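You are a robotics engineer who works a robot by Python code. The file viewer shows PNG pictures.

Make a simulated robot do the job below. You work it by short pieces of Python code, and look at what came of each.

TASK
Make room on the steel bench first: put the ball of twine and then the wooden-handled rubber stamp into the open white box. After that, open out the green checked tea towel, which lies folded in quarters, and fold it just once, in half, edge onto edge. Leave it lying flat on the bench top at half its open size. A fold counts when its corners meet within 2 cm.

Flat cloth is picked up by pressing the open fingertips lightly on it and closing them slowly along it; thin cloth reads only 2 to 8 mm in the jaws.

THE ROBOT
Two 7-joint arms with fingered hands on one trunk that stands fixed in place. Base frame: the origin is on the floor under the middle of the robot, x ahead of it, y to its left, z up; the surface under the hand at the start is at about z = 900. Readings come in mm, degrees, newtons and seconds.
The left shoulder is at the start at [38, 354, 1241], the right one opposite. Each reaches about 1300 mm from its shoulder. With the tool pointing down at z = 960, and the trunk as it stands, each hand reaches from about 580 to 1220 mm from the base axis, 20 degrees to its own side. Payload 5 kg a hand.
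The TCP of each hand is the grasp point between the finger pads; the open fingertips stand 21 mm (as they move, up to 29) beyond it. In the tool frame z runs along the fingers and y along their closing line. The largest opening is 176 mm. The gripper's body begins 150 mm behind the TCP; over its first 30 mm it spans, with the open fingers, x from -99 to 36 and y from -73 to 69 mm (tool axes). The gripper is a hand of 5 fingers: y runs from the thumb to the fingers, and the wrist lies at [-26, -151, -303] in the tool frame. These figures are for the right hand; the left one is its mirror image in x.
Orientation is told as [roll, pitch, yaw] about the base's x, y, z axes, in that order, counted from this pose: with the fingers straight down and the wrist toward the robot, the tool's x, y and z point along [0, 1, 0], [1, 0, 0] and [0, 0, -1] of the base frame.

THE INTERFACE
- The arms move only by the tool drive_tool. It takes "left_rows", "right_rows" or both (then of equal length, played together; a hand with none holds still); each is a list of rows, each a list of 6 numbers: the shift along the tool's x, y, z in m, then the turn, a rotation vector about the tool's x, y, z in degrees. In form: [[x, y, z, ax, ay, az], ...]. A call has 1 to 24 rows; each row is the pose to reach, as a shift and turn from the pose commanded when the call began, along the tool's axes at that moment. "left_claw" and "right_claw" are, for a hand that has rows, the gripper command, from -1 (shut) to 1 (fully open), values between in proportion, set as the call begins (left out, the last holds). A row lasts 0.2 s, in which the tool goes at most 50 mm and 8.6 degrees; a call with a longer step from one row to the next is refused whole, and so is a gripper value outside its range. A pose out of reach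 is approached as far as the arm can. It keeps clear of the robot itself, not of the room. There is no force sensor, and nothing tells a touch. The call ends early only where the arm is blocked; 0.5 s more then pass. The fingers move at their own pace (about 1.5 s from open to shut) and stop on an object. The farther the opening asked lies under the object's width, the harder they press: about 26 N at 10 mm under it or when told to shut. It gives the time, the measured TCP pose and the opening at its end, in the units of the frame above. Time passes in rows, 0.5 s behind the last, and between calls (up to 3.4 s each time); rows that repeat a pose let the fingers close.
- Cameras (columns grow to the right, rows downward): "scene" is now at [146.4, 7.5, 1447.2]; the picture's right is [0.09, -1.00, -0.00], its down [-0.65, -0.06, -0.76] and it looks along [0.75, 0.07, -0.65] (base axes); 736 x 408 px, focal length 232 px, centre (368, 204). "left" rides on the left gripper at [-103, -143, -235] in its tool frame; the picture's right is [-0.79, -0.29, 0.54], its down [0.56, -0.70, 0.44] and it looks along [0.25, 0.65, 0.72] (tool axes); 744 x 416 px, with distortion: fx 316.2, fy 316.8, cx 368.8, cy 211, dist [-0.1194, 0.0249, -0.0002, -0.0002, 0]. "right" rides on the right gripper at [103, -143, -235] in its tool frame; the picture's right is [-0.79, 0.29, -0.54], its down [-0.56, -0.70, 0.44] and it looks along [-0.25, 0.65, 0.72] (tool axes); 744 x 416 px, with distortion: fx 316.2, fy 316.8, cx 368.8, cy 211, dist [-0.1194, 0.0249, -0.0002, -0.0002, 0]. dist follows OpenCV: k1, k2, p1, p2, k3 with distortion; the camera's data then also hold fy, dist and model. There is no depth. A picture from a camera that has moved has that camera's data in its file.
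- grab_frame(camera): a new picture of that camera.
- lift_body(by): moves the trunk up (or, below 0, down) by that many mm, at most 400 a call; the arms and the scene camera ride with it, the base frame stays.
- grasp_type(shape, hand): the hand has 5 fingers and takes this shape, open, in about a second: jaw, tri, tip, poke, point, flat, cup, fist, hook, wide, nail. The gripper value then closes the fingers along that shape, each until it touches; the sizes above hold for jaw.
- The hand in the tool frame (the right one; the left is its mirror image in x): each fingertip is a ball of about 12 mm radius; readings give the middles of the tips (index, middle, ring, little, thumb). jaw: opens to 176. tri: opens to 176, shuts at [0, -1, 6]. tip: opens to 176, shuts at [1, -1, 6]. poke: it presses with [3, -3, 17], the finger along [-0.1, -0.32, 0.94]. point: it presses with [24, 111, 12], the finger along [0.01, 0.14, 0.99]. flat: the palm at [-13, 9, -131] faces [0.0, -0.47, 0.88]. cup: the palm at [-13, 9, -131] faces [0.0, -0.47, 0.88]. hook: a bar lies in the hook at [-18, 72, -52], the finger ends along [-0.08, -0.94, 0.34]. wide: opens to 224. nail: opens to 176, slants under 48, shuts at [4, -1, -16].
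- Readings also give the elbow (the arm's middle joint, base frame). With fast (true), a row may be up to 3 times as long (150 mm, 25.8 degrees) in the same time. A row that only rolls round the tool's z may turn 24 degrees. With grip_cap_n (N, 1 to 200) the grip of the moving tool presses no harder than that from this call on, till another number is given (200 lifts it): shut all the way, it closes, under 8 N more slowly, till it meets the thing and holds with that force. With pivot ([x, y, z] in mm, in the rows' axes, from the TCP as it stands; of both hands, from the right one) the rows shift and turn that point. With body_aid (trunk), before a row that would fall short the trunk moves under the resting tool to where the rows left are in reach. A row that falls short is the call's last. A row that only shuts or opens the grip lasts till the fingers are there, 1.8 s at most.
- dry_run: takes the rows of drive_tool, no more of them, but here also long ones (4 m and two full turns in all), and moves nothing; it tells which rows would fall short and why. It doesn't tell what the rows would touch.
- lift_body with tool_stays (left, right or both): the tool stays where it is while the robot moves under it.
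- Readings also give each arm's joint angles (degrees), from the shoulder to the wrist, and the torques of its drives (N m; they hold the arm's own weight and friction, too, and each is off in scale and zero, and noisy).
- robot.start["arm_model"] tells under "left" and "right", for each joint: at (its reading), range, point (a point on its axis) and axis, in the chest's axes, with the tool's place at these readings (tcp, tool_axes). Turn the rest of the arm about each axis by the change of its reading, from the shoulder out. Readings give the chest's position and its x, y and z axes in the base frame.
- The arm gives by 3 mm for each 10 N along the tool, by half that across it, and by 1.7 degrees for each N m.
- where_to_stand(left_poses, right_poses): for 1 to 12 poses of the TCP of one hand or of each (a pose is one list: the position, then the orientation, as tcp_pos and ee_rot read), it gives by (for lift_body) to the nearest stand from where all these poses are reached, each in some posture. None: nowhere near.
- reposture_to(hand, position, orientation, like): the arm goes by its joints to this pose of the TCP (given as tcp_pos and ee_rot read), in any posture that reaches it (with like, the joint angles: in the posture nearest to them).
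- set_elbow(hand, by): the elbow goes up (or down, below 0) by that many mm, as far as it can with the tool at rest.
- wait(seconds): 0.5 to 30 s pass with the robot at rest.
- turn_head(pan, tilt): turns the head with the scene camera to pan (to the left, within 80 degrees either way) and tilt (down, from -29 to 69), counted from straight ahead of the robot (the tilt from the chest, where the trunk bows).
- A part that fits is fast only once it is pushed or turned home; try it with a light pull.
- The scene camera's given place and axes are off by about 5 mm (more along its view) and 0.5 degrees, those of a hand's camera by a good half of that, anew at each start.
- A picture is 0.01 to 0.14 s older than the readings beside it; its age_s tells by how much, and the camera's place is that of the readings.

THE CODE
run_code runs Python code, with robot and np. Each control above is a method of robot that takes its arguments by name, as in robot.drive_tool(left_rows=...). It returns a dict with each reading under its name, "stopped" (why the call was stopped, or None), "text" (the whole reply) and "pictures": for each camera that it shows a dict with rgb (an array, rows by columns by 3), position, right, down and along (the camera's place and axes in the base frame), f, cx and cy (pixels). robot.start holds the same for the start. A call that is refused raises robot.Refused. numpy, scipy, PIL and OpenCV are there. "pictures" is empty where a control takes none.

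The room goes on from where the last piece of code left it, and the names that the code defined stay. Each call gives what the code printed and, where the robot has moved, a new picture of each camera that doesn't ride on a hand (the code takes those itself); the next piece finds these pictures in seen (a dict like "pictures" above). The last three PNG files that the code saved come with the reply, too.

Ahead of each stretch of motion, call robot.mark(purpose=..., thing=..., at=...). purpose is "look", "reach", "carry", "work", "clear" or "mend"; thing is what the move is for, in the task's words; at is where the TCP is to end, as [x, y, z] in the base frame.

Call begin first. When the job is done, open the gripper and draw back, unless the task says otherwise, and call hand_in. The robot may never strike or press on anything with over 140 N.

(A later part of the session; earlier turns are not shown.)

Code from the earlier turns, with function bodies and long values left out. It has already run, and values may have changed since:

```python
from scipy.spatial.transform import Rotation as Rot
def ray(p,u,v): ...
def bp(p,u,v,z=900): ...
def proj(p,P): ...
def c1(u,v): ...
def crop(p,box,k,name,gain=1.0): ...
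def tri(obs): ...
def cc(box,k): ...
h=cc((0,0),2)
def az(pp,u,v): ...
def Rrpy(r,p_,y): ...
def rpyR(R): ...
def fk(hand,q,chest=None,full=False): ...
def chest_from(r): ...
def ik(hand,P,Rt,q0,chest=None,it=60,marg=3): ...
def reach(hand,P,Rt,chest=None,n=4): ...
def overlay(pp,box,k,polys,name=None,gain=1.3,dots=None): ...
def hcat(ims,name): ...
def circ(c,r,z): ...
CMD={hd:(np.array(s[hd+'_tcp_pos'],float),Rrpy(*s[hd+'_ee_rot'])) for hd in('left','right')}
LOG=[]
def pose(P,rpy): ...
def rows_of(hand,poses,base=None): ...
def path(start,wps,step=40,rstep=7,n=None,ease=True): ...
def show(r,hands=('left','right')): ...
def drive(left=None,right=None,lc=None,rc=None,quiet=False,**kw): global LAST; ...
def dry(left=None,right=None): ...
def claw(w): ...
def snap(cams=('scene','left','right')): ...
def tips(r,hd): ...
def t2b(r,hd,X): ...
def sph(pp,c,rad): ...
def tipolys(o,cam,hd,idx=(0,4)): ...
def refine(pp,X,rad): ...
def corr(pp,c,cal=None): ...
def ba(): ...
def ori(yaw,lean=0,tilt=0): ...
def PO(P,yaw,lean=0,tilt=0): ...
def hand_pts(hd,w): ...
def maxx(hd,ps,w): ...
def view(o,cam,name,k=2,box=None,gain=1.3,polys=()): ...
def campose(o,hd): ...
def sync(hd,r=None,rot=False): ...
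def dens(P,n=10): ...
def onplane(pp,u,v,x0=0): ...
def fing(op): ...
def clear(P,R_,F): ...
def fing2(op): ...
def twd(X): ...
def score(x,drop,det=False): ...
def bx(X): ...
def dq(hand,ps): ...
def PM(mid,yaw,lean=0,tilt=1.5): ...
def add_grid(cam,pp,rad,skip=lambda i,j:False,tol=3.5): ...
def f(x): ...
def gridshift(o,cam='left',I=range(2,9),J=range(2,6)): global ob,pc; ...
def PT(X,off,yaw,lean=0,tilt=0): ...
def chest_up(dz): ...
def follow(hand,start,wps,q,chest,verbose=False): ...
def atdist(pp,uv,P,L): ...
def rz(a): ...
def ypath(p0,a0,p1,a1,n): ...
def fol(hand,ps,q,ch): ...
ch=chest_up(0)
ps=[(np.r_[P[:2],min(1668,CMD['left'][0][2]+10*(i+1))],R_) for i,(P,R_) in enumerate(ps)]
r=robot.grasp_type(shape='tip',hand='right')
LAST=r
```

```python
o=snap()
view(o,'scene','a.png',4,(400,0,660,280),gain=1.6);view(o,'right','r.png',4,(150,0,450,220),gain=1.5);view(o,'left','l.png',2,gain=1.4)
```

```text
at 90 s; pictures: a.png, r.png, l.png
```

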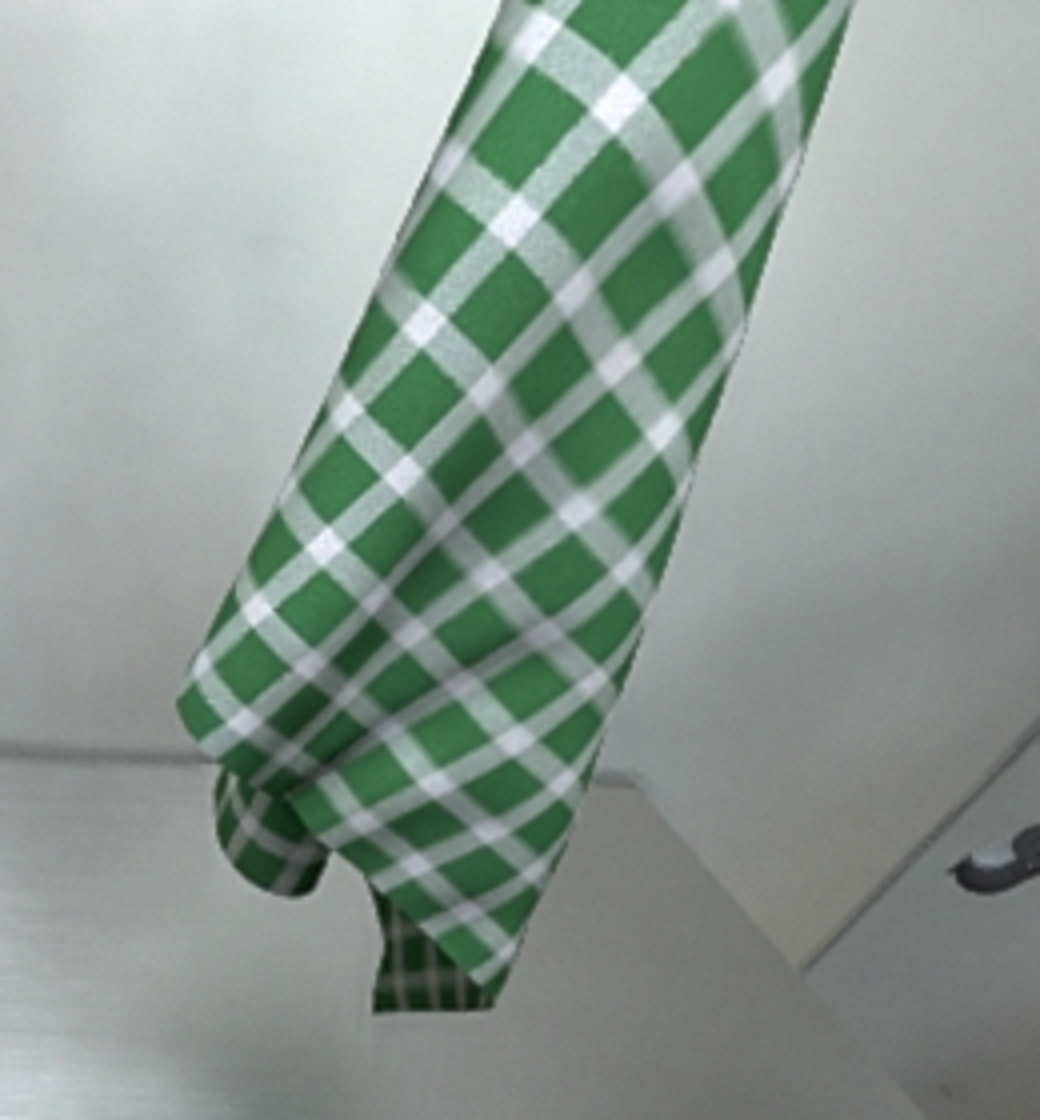

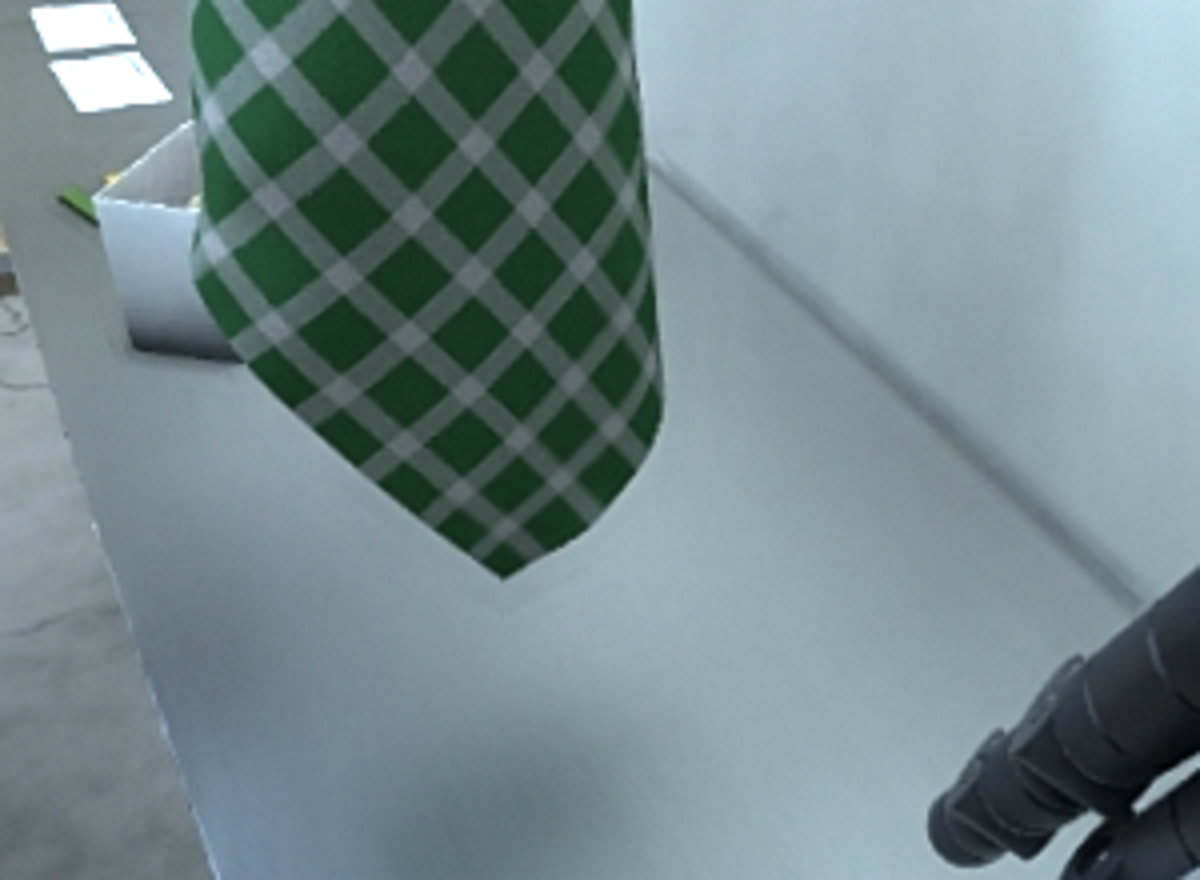

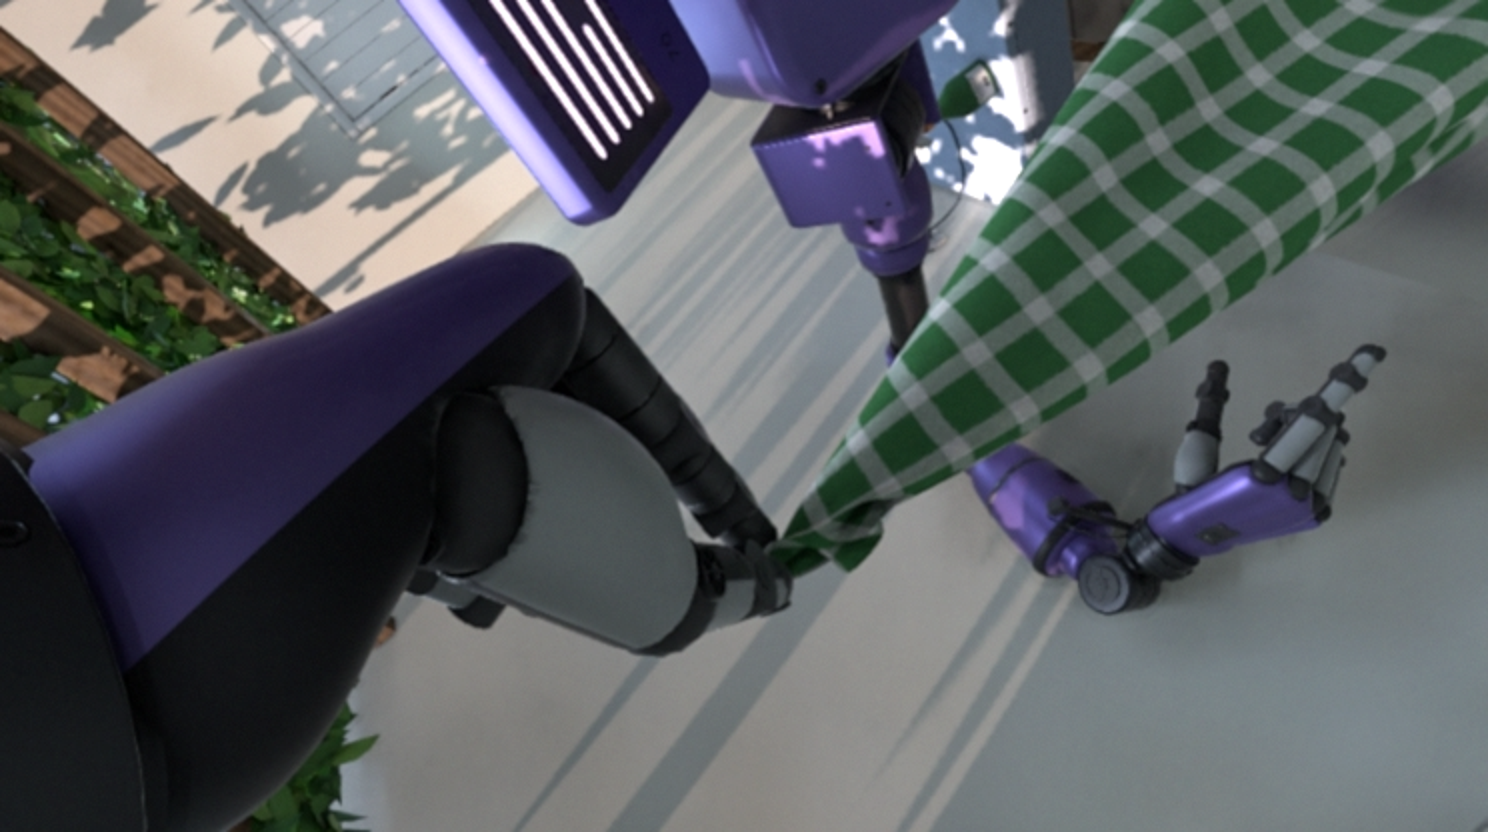

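```python
o=snap()
SS,SR,SL=corr(o['scene'],'scene'),corr(o['right'],'right'),corr(o['left'],'left');PIN=tips(LAST,'left')[[0,4]].mean(0);print(PIN)
c4s=cc((400,0),4);c4r=cc((150,0),4)
X,e=tri([(SS,*c4s(495,1008)),(SR,*c4r(505,580))]);print('low?',X,e,np.linalg.norm(X-PIN))
X,e=tri([(SS,*c4s(373,1012)),(SR,*c4r(505,580))]);print('low2?',X,e,np.linalg.norm(X-PIN))
for nm,uv in dict(a=(373,1012),b=(385,940),c=(368,880),d=(325,850),e=(300,897),f=(215,810),g=(180,700),h=(495,1008)).items():
    print(nm,[(L,np.round(atdist(SS,c4s(*uv),PIN,L)).astype(int).tolist()) for L in(500,600,630,660,700,740)])
view(o,'scene','a.png',11,(435,150,545,262),gain=2.4);view(o,'left','l.png',4,(370,0,744,300),gain=1.5)
```

```text
[ 565.1 -202.  1663.4]
low? [ 541.7 -344.   984.7] [3.8, 3.8] 693.7747686223839
low2? [ 562.3 -291.2  943.4] [0.5, 0.5] 725.538528407902
a [(500, [319, -118, 1236]), (600, [454, -214, 1074]), (630, [482, -234, 1040]), (660, [508, -253, 1008]), (700, [541, -277, 968]), (740, [573, -299, 930])]
b [(500, [382, -153, 1201]), (600, [510, -240, 1067]), (630, [540, -260, 1037]), (660, [567, -279, 1008]), (700, [602, -302, 972]), (740, [635, -325, 937])]
c [(500, [433, -169, 1182]), (600, [560, -247, 1065]), (630, [591, -266, 1037]), (660, [620, -284, 1011]), (700, [656, -306, 977]), (740, [691, -327, 945])]
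d [(500, [457, -160, 1177]), (600, [586, -230, 1064]), (630, [618, -247, 1037]), (660, [647, -263, 1011]), (700, [685, -283, 979]), (740, [721, -303, 947])]
e [(500, [409, -133, 1193]), (600, [544, -204, 1064]), (630, [575, -221, 1034]), (660, [605, -237, 1005]), (700, [642, -256, 970]), (740, [677, -275, 936])]
f [(500, [479, -117, 1178]), (600, [617, -169, 1067]), (630, [651, -182, 1040]), (660, [683, -194, 1014]), (700, [723, -209, 981]), (740, [761, -223, 950])]
g [(500, [583, -120, 1170]), (600, [718, -160, 1085]), (630, [752, -170, 1063]), (660, [786, -179, 1042]), (700, [828, -192, 1015]), (740, [869, -204, 989])]
h [(500, [338, -165, 1220]), (600, [458, -273, 1077]), (630, [485, -297, 1046]), (660, [510, -319, 1016]), (700, [542, -347, 979]), (740, [572, -374, 944])]
at 90 s; pictures: a.png, l.png
```

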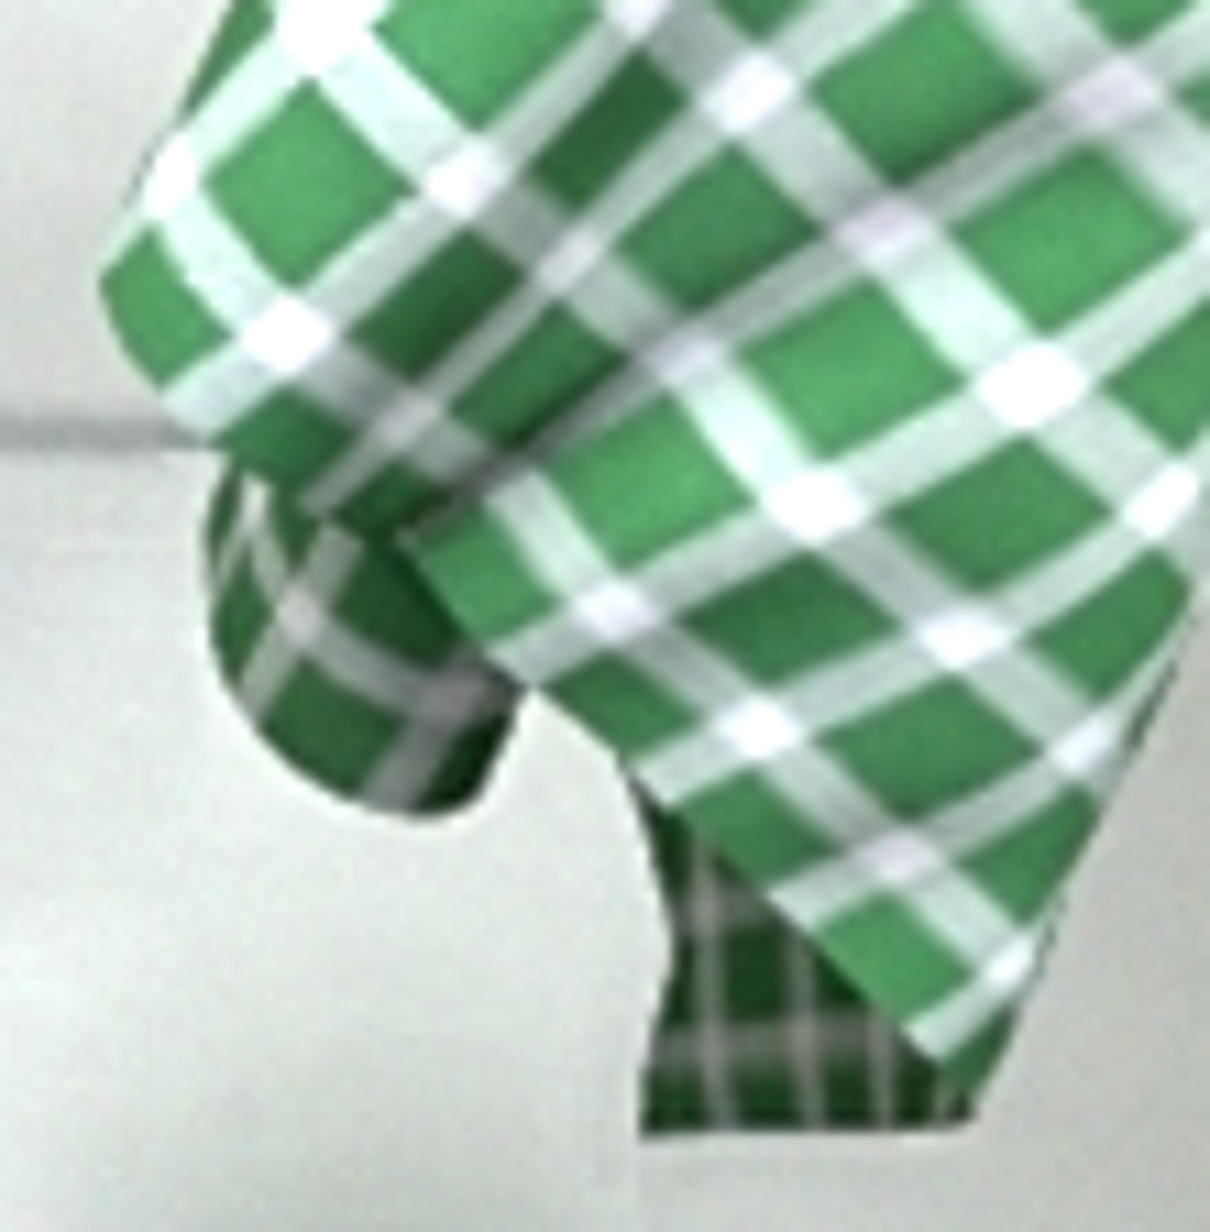

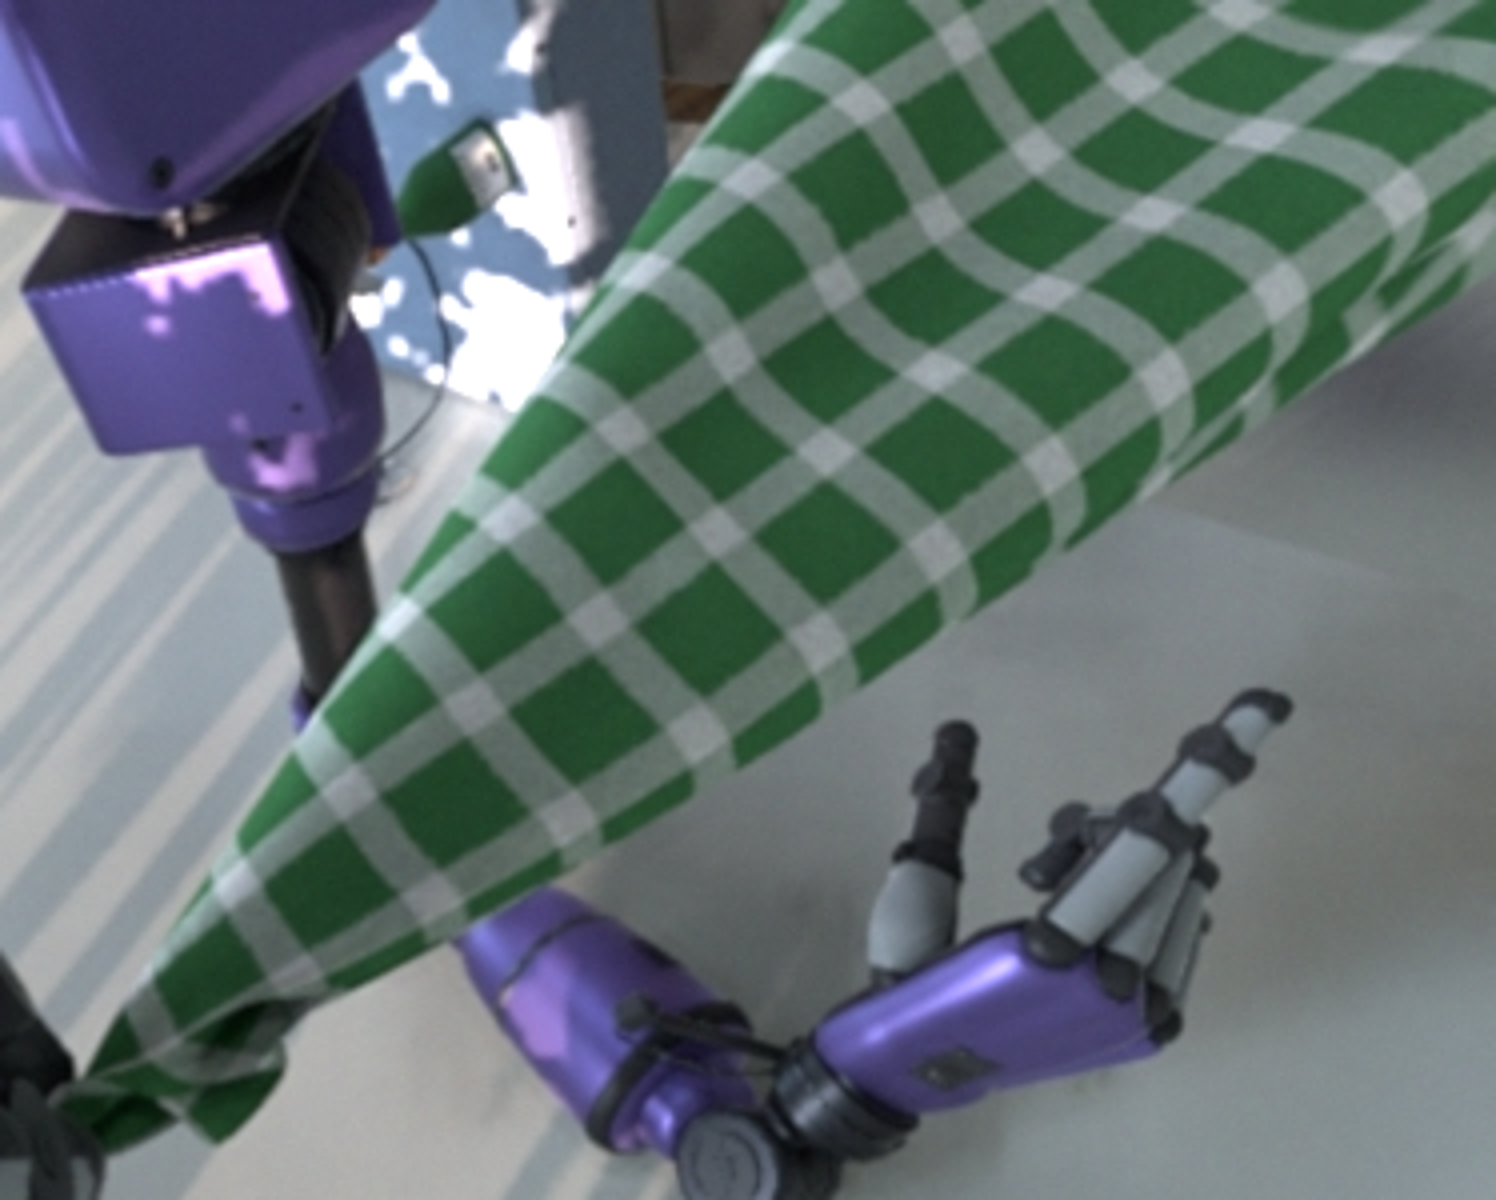

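```python
sync('left');sync('right')
robot.mark(purpose='reach',thing='tea towel, second corner',at=[560,-190,1075])
prs=path(CMD['right'],[PO((630,-480,1110),62,32),PO((655,-240,1118),80,37)],step=36,rstep=6)
pls=path(CMD['left'],[(np.array([460,-195,1668.]),CMD['left'][1])],n=len(prs))
print(len(prs),dry(left=pls,right=prs)['text'][:30])
q,w,pts=fol('right',prs,LAST['right_joint angles'],ch);print(q,pts[3],pts[5])
q,w,pts=fol('left',pls,LAST['left_joint angles'],ch);print(q,pts[3],pts[5])
```

```text
every row is in reach
left fingertips at the last pose, as now bent (base frame): [[448.0, -202.0, 1662.0], [464.0, -97.0, 1701.0], [461.0, -90.0, 1731.0], [458.0, -85.0, 1753.0], [471.0, -203.0, 1672.0]]
right fingertips at the last pose, as now bent (base frame): [[670.0, -141.0, 1118.0], [715.0, -258.0, 1178.0], [746.0, -269.0, 1173.0], [768.0, -274.0, 1170.0], [636.0, -339.0, 1118.0]]
15 every row is in reach
left fin
[  79.3   36.6  -50.4   79.7  122.2 -102.5  -14.6] [ 463.1 -629.8 1150.2] [ 828.7 -423.7 1343.9]
[ 112.8    2.9  -41.5   70.8  144.8  -82.2 -126.2] [ 521.6  354.4 1419.9] [ 615.3   83.8 1782.8]
at 90 s; pictures: scene
```

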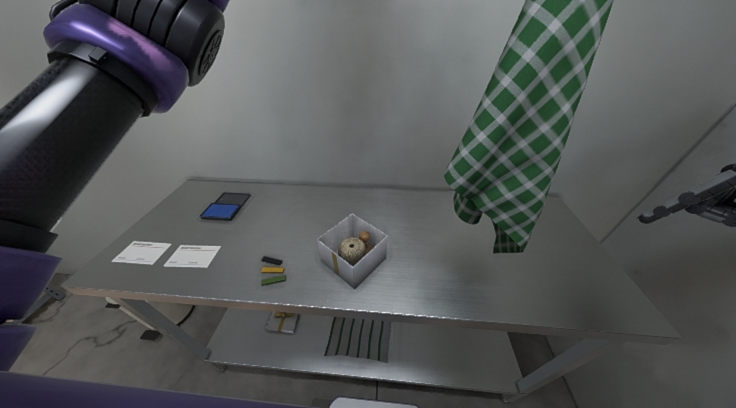

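```python
o=snap()
show(o['r'],('left','right'))
print(CMD)
view(o,'scene','s.png',2)
view(o,'right','r.png',2)
view(o,'left','l.png',2)
import inspect
print(pls[-1],prs[-1])
```

```text
t 88.5 stopped None
  left [564.3, -194.6, 1665.0] [80.1, 15.0, 174.2] err [0. 0. 0.] w 0.0 q [115.2, -1.3, -42.2, 51.4, 144.1, -93.4, -135.8] elbow [493.1, 319.9, 1442.9]
    tips [[-1.9, 10.6, 8.8], [14.2, -3.8, -101.8], [44.2, -8.1, -113.7], [65.6, -9.4, -123.3], [0.5, -12.8, 6.2]]
  right [506.8, -661.0, 1078.8] [25.2, -0.3, 40.3] err [0. 0. 0.] w 162.5 q [59.9, 98.4, -48.1, 97.9, 136.7, -79.6, -31.5] elbow [11.3, -853.0, 1286.2]
    tips [[0.4, 99.7, 4.8], [-16.6, -7.2, -83.6], [-43.5, -13.8, -98.0], [-62.9, -15.3, -112.0], [1.0, -94.6, 6.1]]
{'left': (array([ 564.3, -194.6, 1665. ]), array([[-0.3, -1. , -0.1],
       [-0.1,  0.1, -1. ],
       [ 1. , -0.3, -0.2]])), 'right': (array([ 506.8, -661. , 1078.8]), array([[-0.6,  0.8, -0.3],
       [ 0.7,  0.6,  0.3],
       [ 0.4, -0. , -0.9]]))}
(array([ 460., -195., 1668.]), array([[-0.3, -1. , -0.1],
       [-0.1,  0.1, -1. ],
       [ 1. , -0.3, -0.2]])) (array([ 655., -240., 1118.]), array([[-0.8,  0.2, -0.6],
       [ 0.1,  1. ,  0.1],
       [ 0.6,  0. , -0.8]]))
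at 90 s; pictures: s.png, r.png, l.png
```

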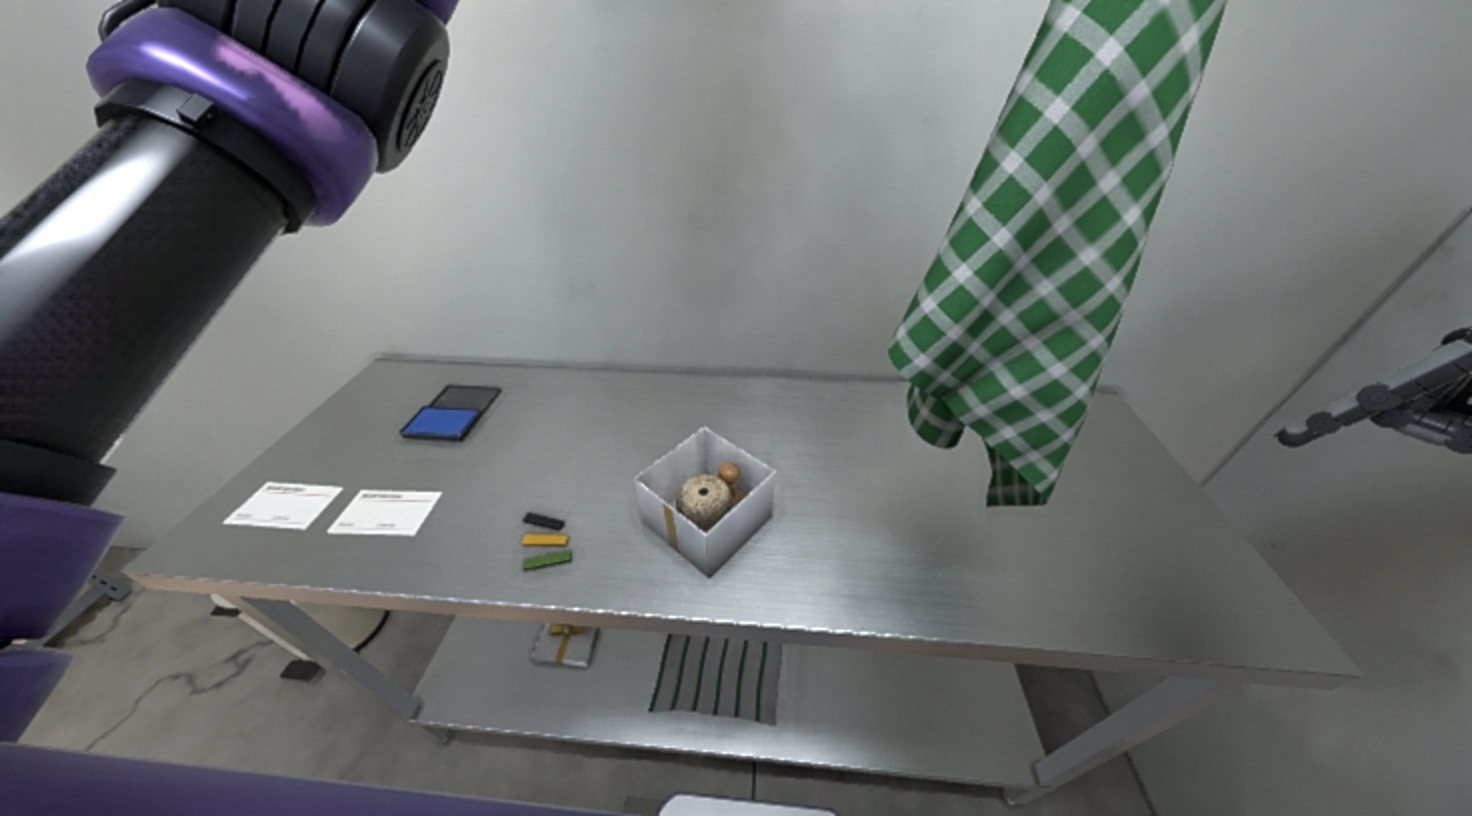

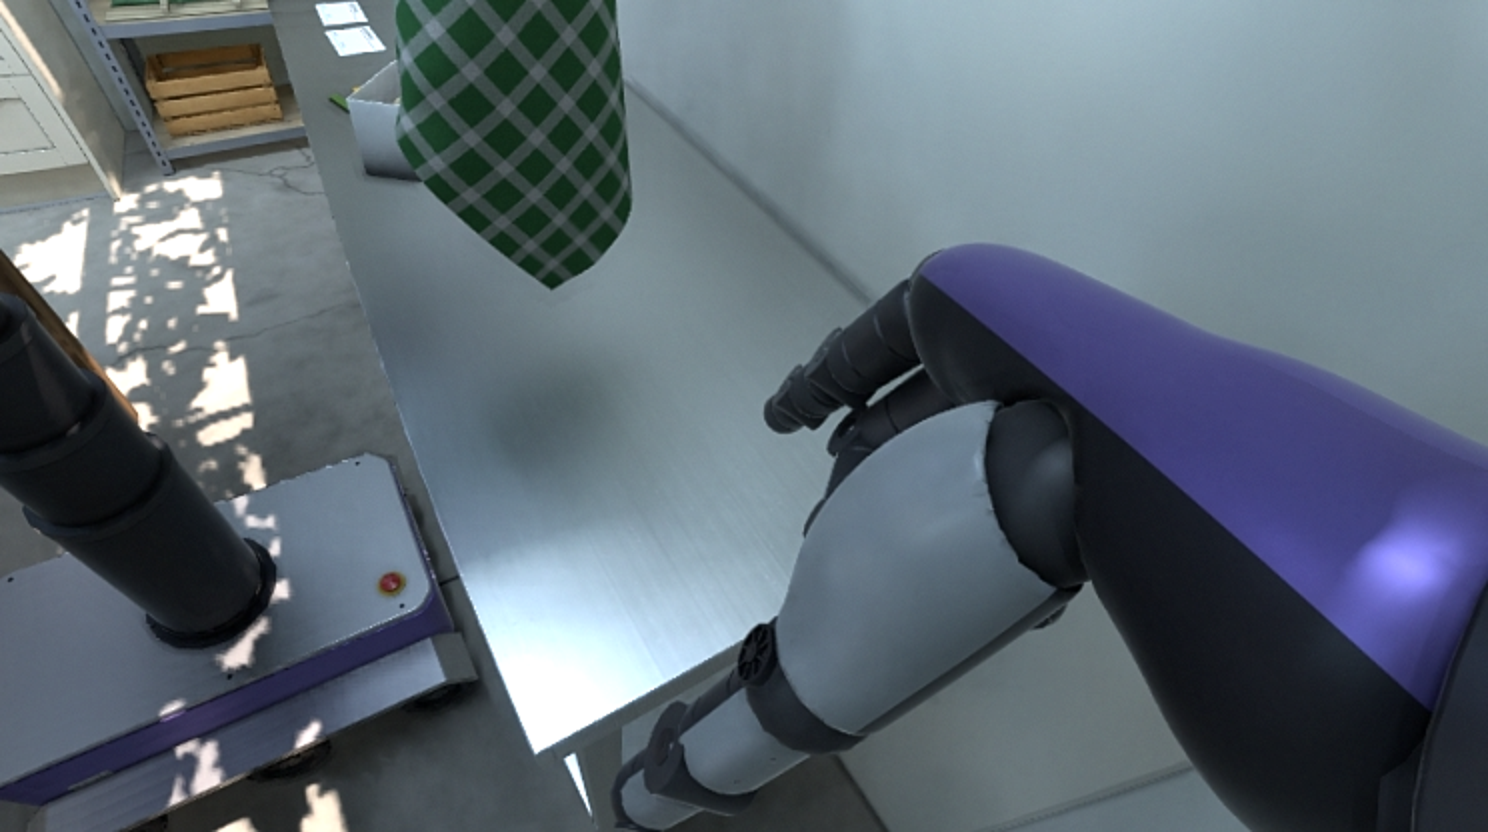

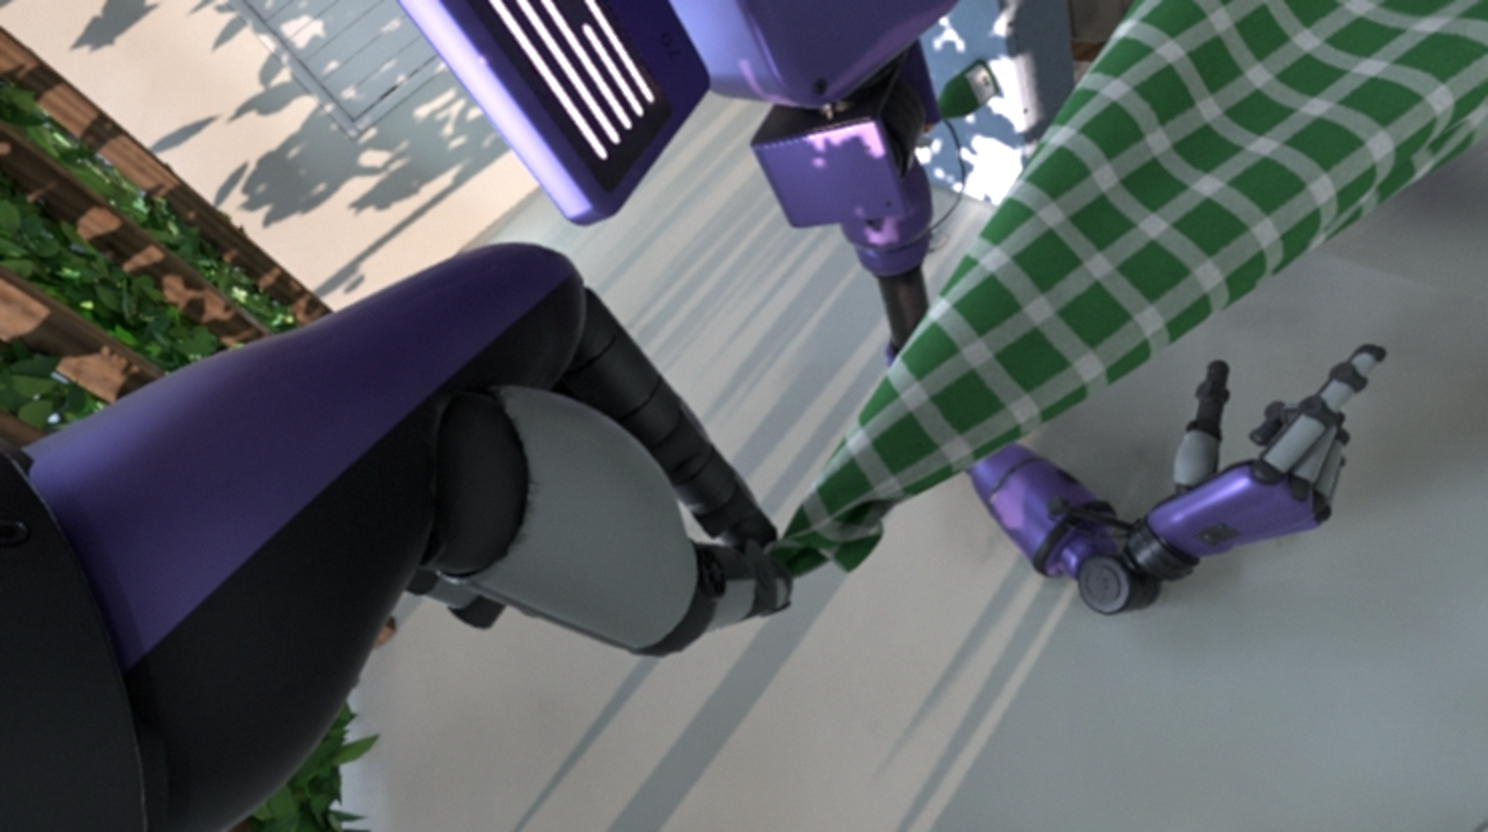

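```python
for p in prs: print(p[0].round(),end=' ')
robot.mark(purpose='reach',thing='tea towel, second corner',at=[655,-240,1118])
r=drive(left=pls,right=prs,rc=claw(70))
o=snap()
view(o,'scene','s.png',2)
view(o,'right','r.png',2)
view(o,'left','l.png',2)
```

```text
[ 520. -648. 1082.] [ 543. -625. 1088.] [ 565. -600. 1093.] [ 585. -574. 1098.] [ 604. -547. 1103.] [ 618. -517. 1107.] [ 629. -485. 1110.] [ 635. -453. 1112.] [ 641. -420. 1113.] [ 645. -387. 1115.] [ 649. -353. 1116.] [ 652. -320. 1117.] [ 654. -287. 1118.] [ 655. -253. 1118.] [ 655. -240. 1118.] t 94.1 stopped None
  left [459.3, -193.4, 1667.6] [80.0, 15.0, 174.0] err [-0.7  1.6 -0.4] w 0.0 q [112.8, 3.2, -42.0, 71.2, 145.3, -81.8, -126.3] elbow [502.4, 358.9, 1429.0]
    tips [[-1.9, 10.6, 8.8], [14.2, -3.8, -101.8], [44.2, -8.1, -113.7], [65.6, -9.4, -123.3], [0.5, -12.8, 6.2]]
  right [655.4, -239.5, 1122.5] [36.9, -0.3, 80.1] err [0.4 0.5 4.5] w 65.0 q [79.0, 36.4, -49.6, 79.9, 122.1, -102.8, -14.4] elbow [448.5, -630.4, 1155.5]
    tips [[0.8, 46.9, 6.9], [-14.6, -6.2, -83.0], [-44.6, -12.2, -97.0], [-63.9, -13.7, -108.0], [-0.4, -48.1, 5.0]]
at 96 s; pictures: scene, s.png, r.png, l.png
```

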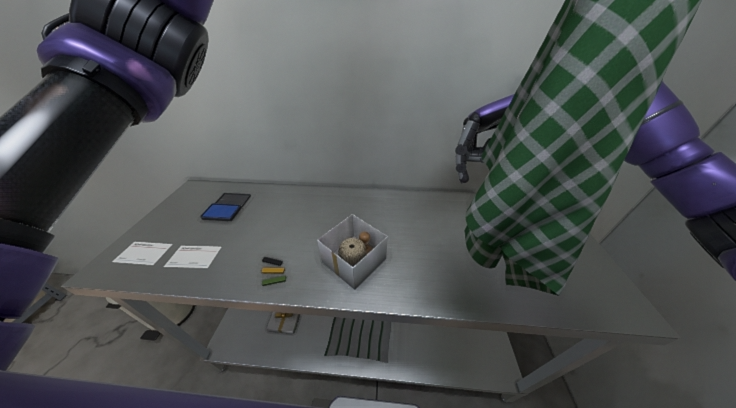

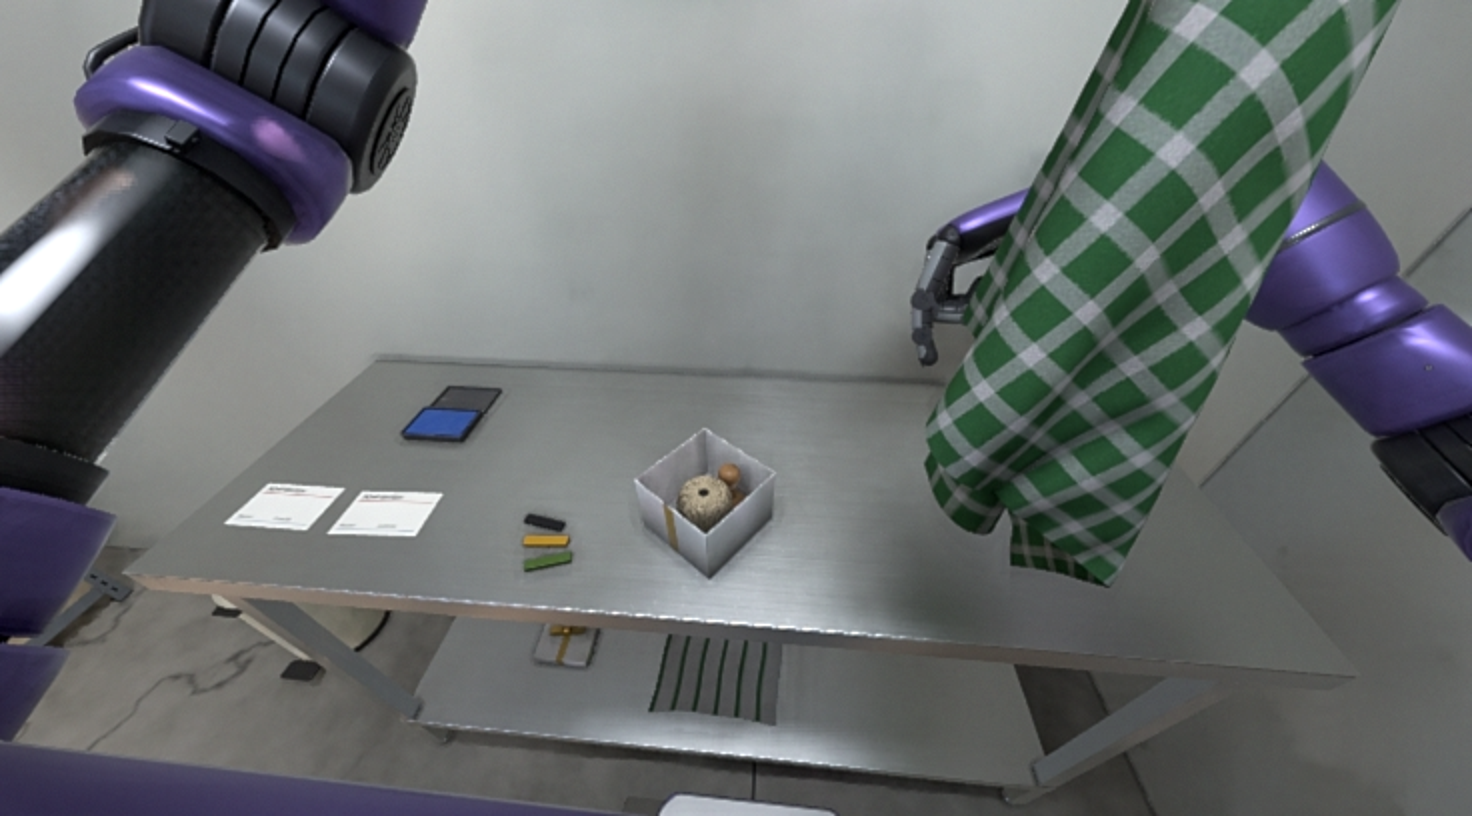

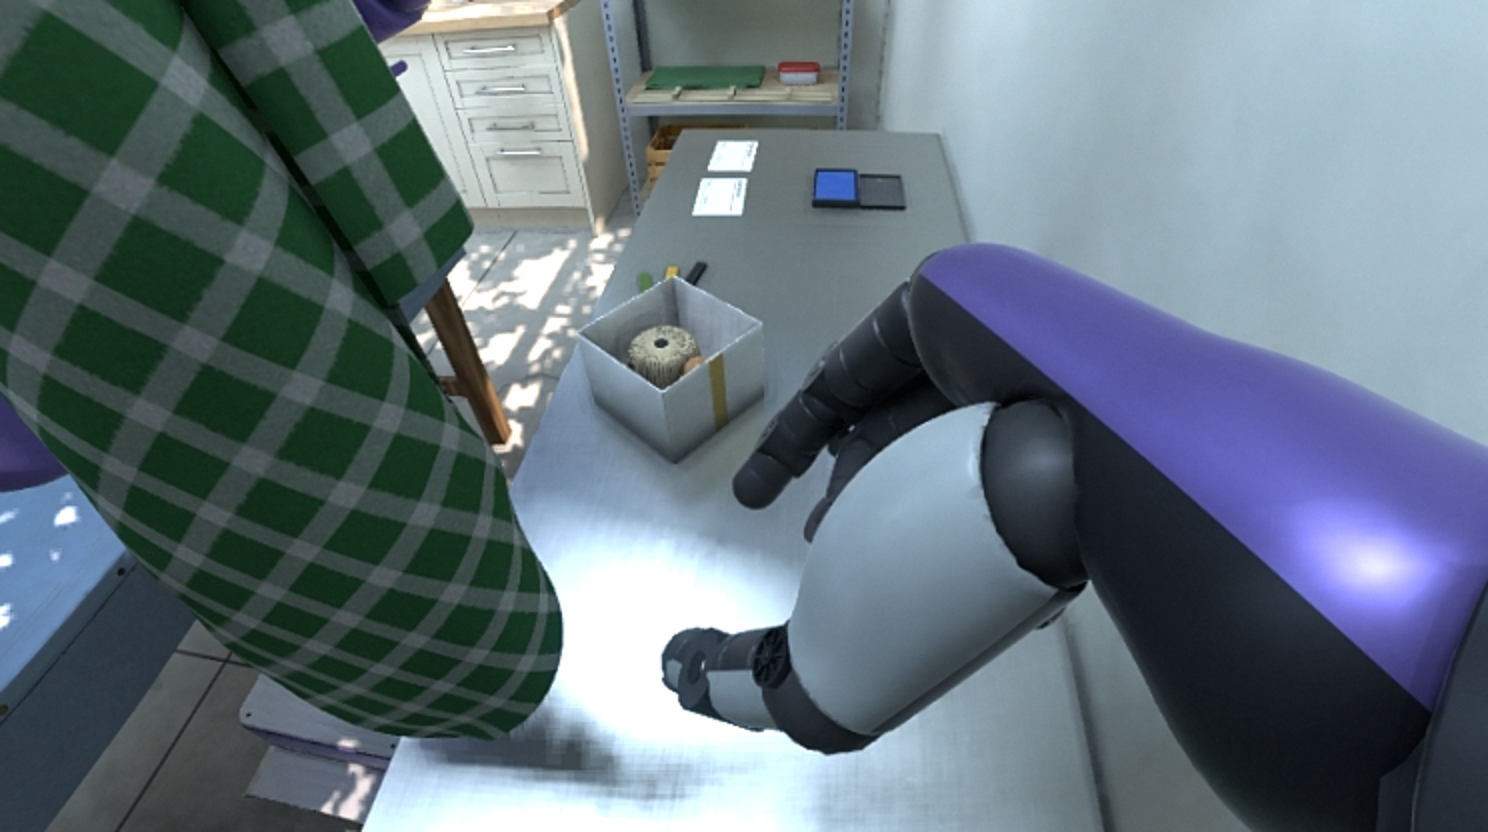

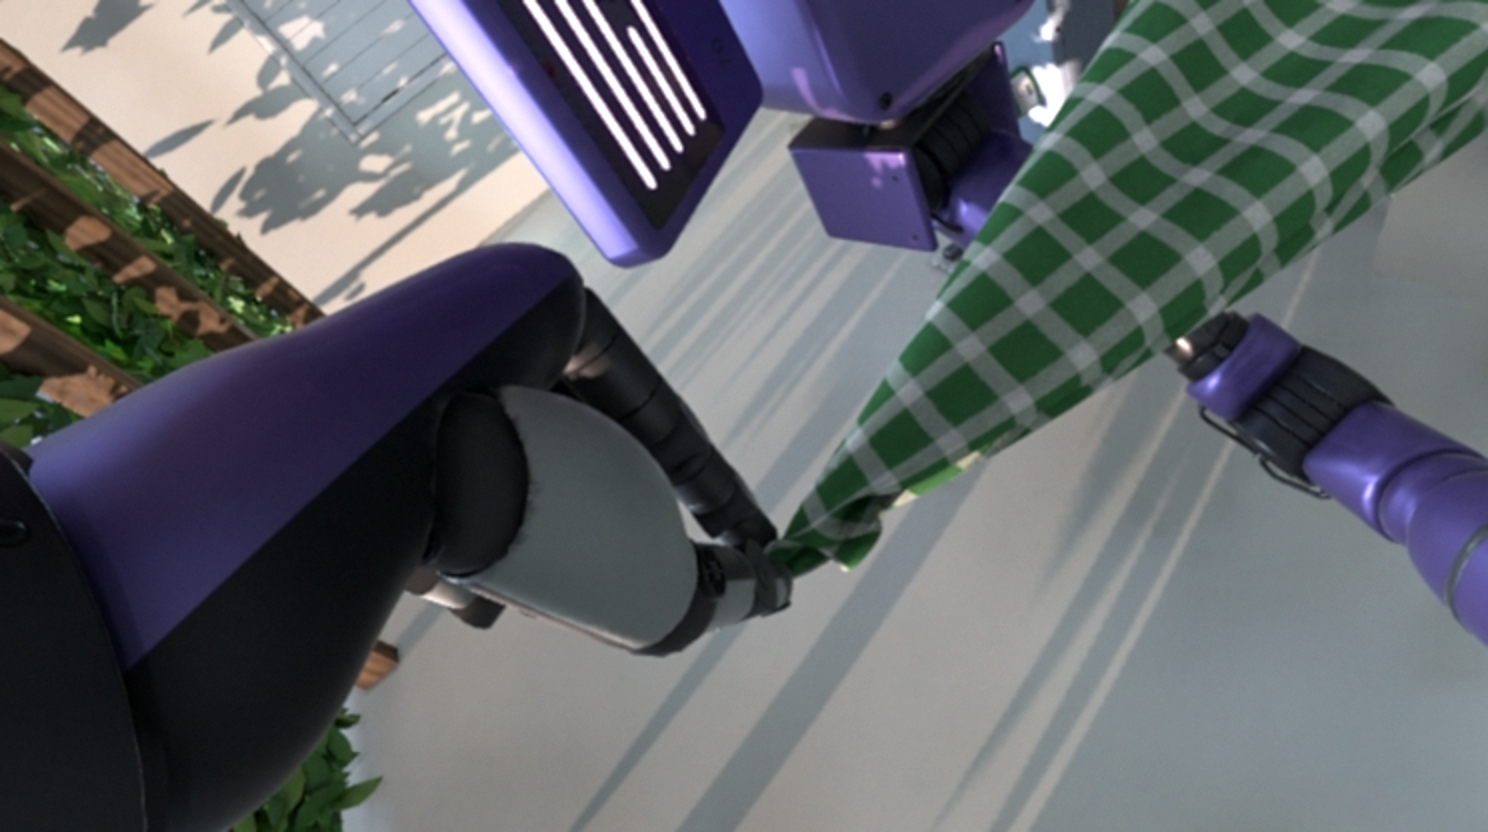

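```python
o2=snap()
view(o2,'scene','s.png',6,box=(440,60,600,300),gain=1.6)
view(o2,'right','r.png',5,box=(60,0,300,220),gain=2.0)
ps=corr(o2['scene'],'scene');pr=corr(o2['right'],'right')
print(tri([(ps,*h(965,322)),(pr,*h(473,230))]))
print(pr['position'],ps['position'])
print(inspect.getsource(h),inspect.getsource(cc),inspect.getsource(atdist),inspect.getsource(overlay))
```

```text
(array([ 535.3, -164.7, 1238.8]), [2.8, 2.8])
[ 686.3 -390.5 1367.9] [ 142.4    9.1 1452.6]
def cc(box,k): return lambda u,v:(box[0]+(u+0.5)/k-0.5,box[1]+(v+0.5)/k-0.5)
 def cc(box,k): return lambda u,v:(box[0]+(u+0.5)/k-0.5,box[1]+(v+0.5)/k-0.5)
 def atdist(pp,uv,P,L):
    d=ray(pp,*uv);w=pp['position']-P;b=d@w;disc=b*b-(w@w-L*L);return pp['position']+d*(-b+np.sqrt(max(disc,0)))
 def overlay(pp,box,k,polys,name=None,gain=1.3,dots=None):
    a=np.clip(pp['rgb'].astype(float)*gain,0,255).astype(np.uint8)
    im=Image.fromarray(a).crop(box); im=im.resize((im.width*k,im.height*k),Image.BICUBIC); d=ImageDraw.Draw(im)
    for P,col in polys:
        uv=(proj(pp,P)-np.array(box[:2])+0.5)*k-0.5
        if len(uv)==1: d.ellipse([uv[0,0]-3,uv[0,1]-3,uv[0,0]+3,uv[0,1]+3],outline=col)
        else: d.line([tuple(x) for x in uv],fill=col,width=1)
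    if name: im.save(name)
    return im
at 99 s; pictures: s.png, r.png
```

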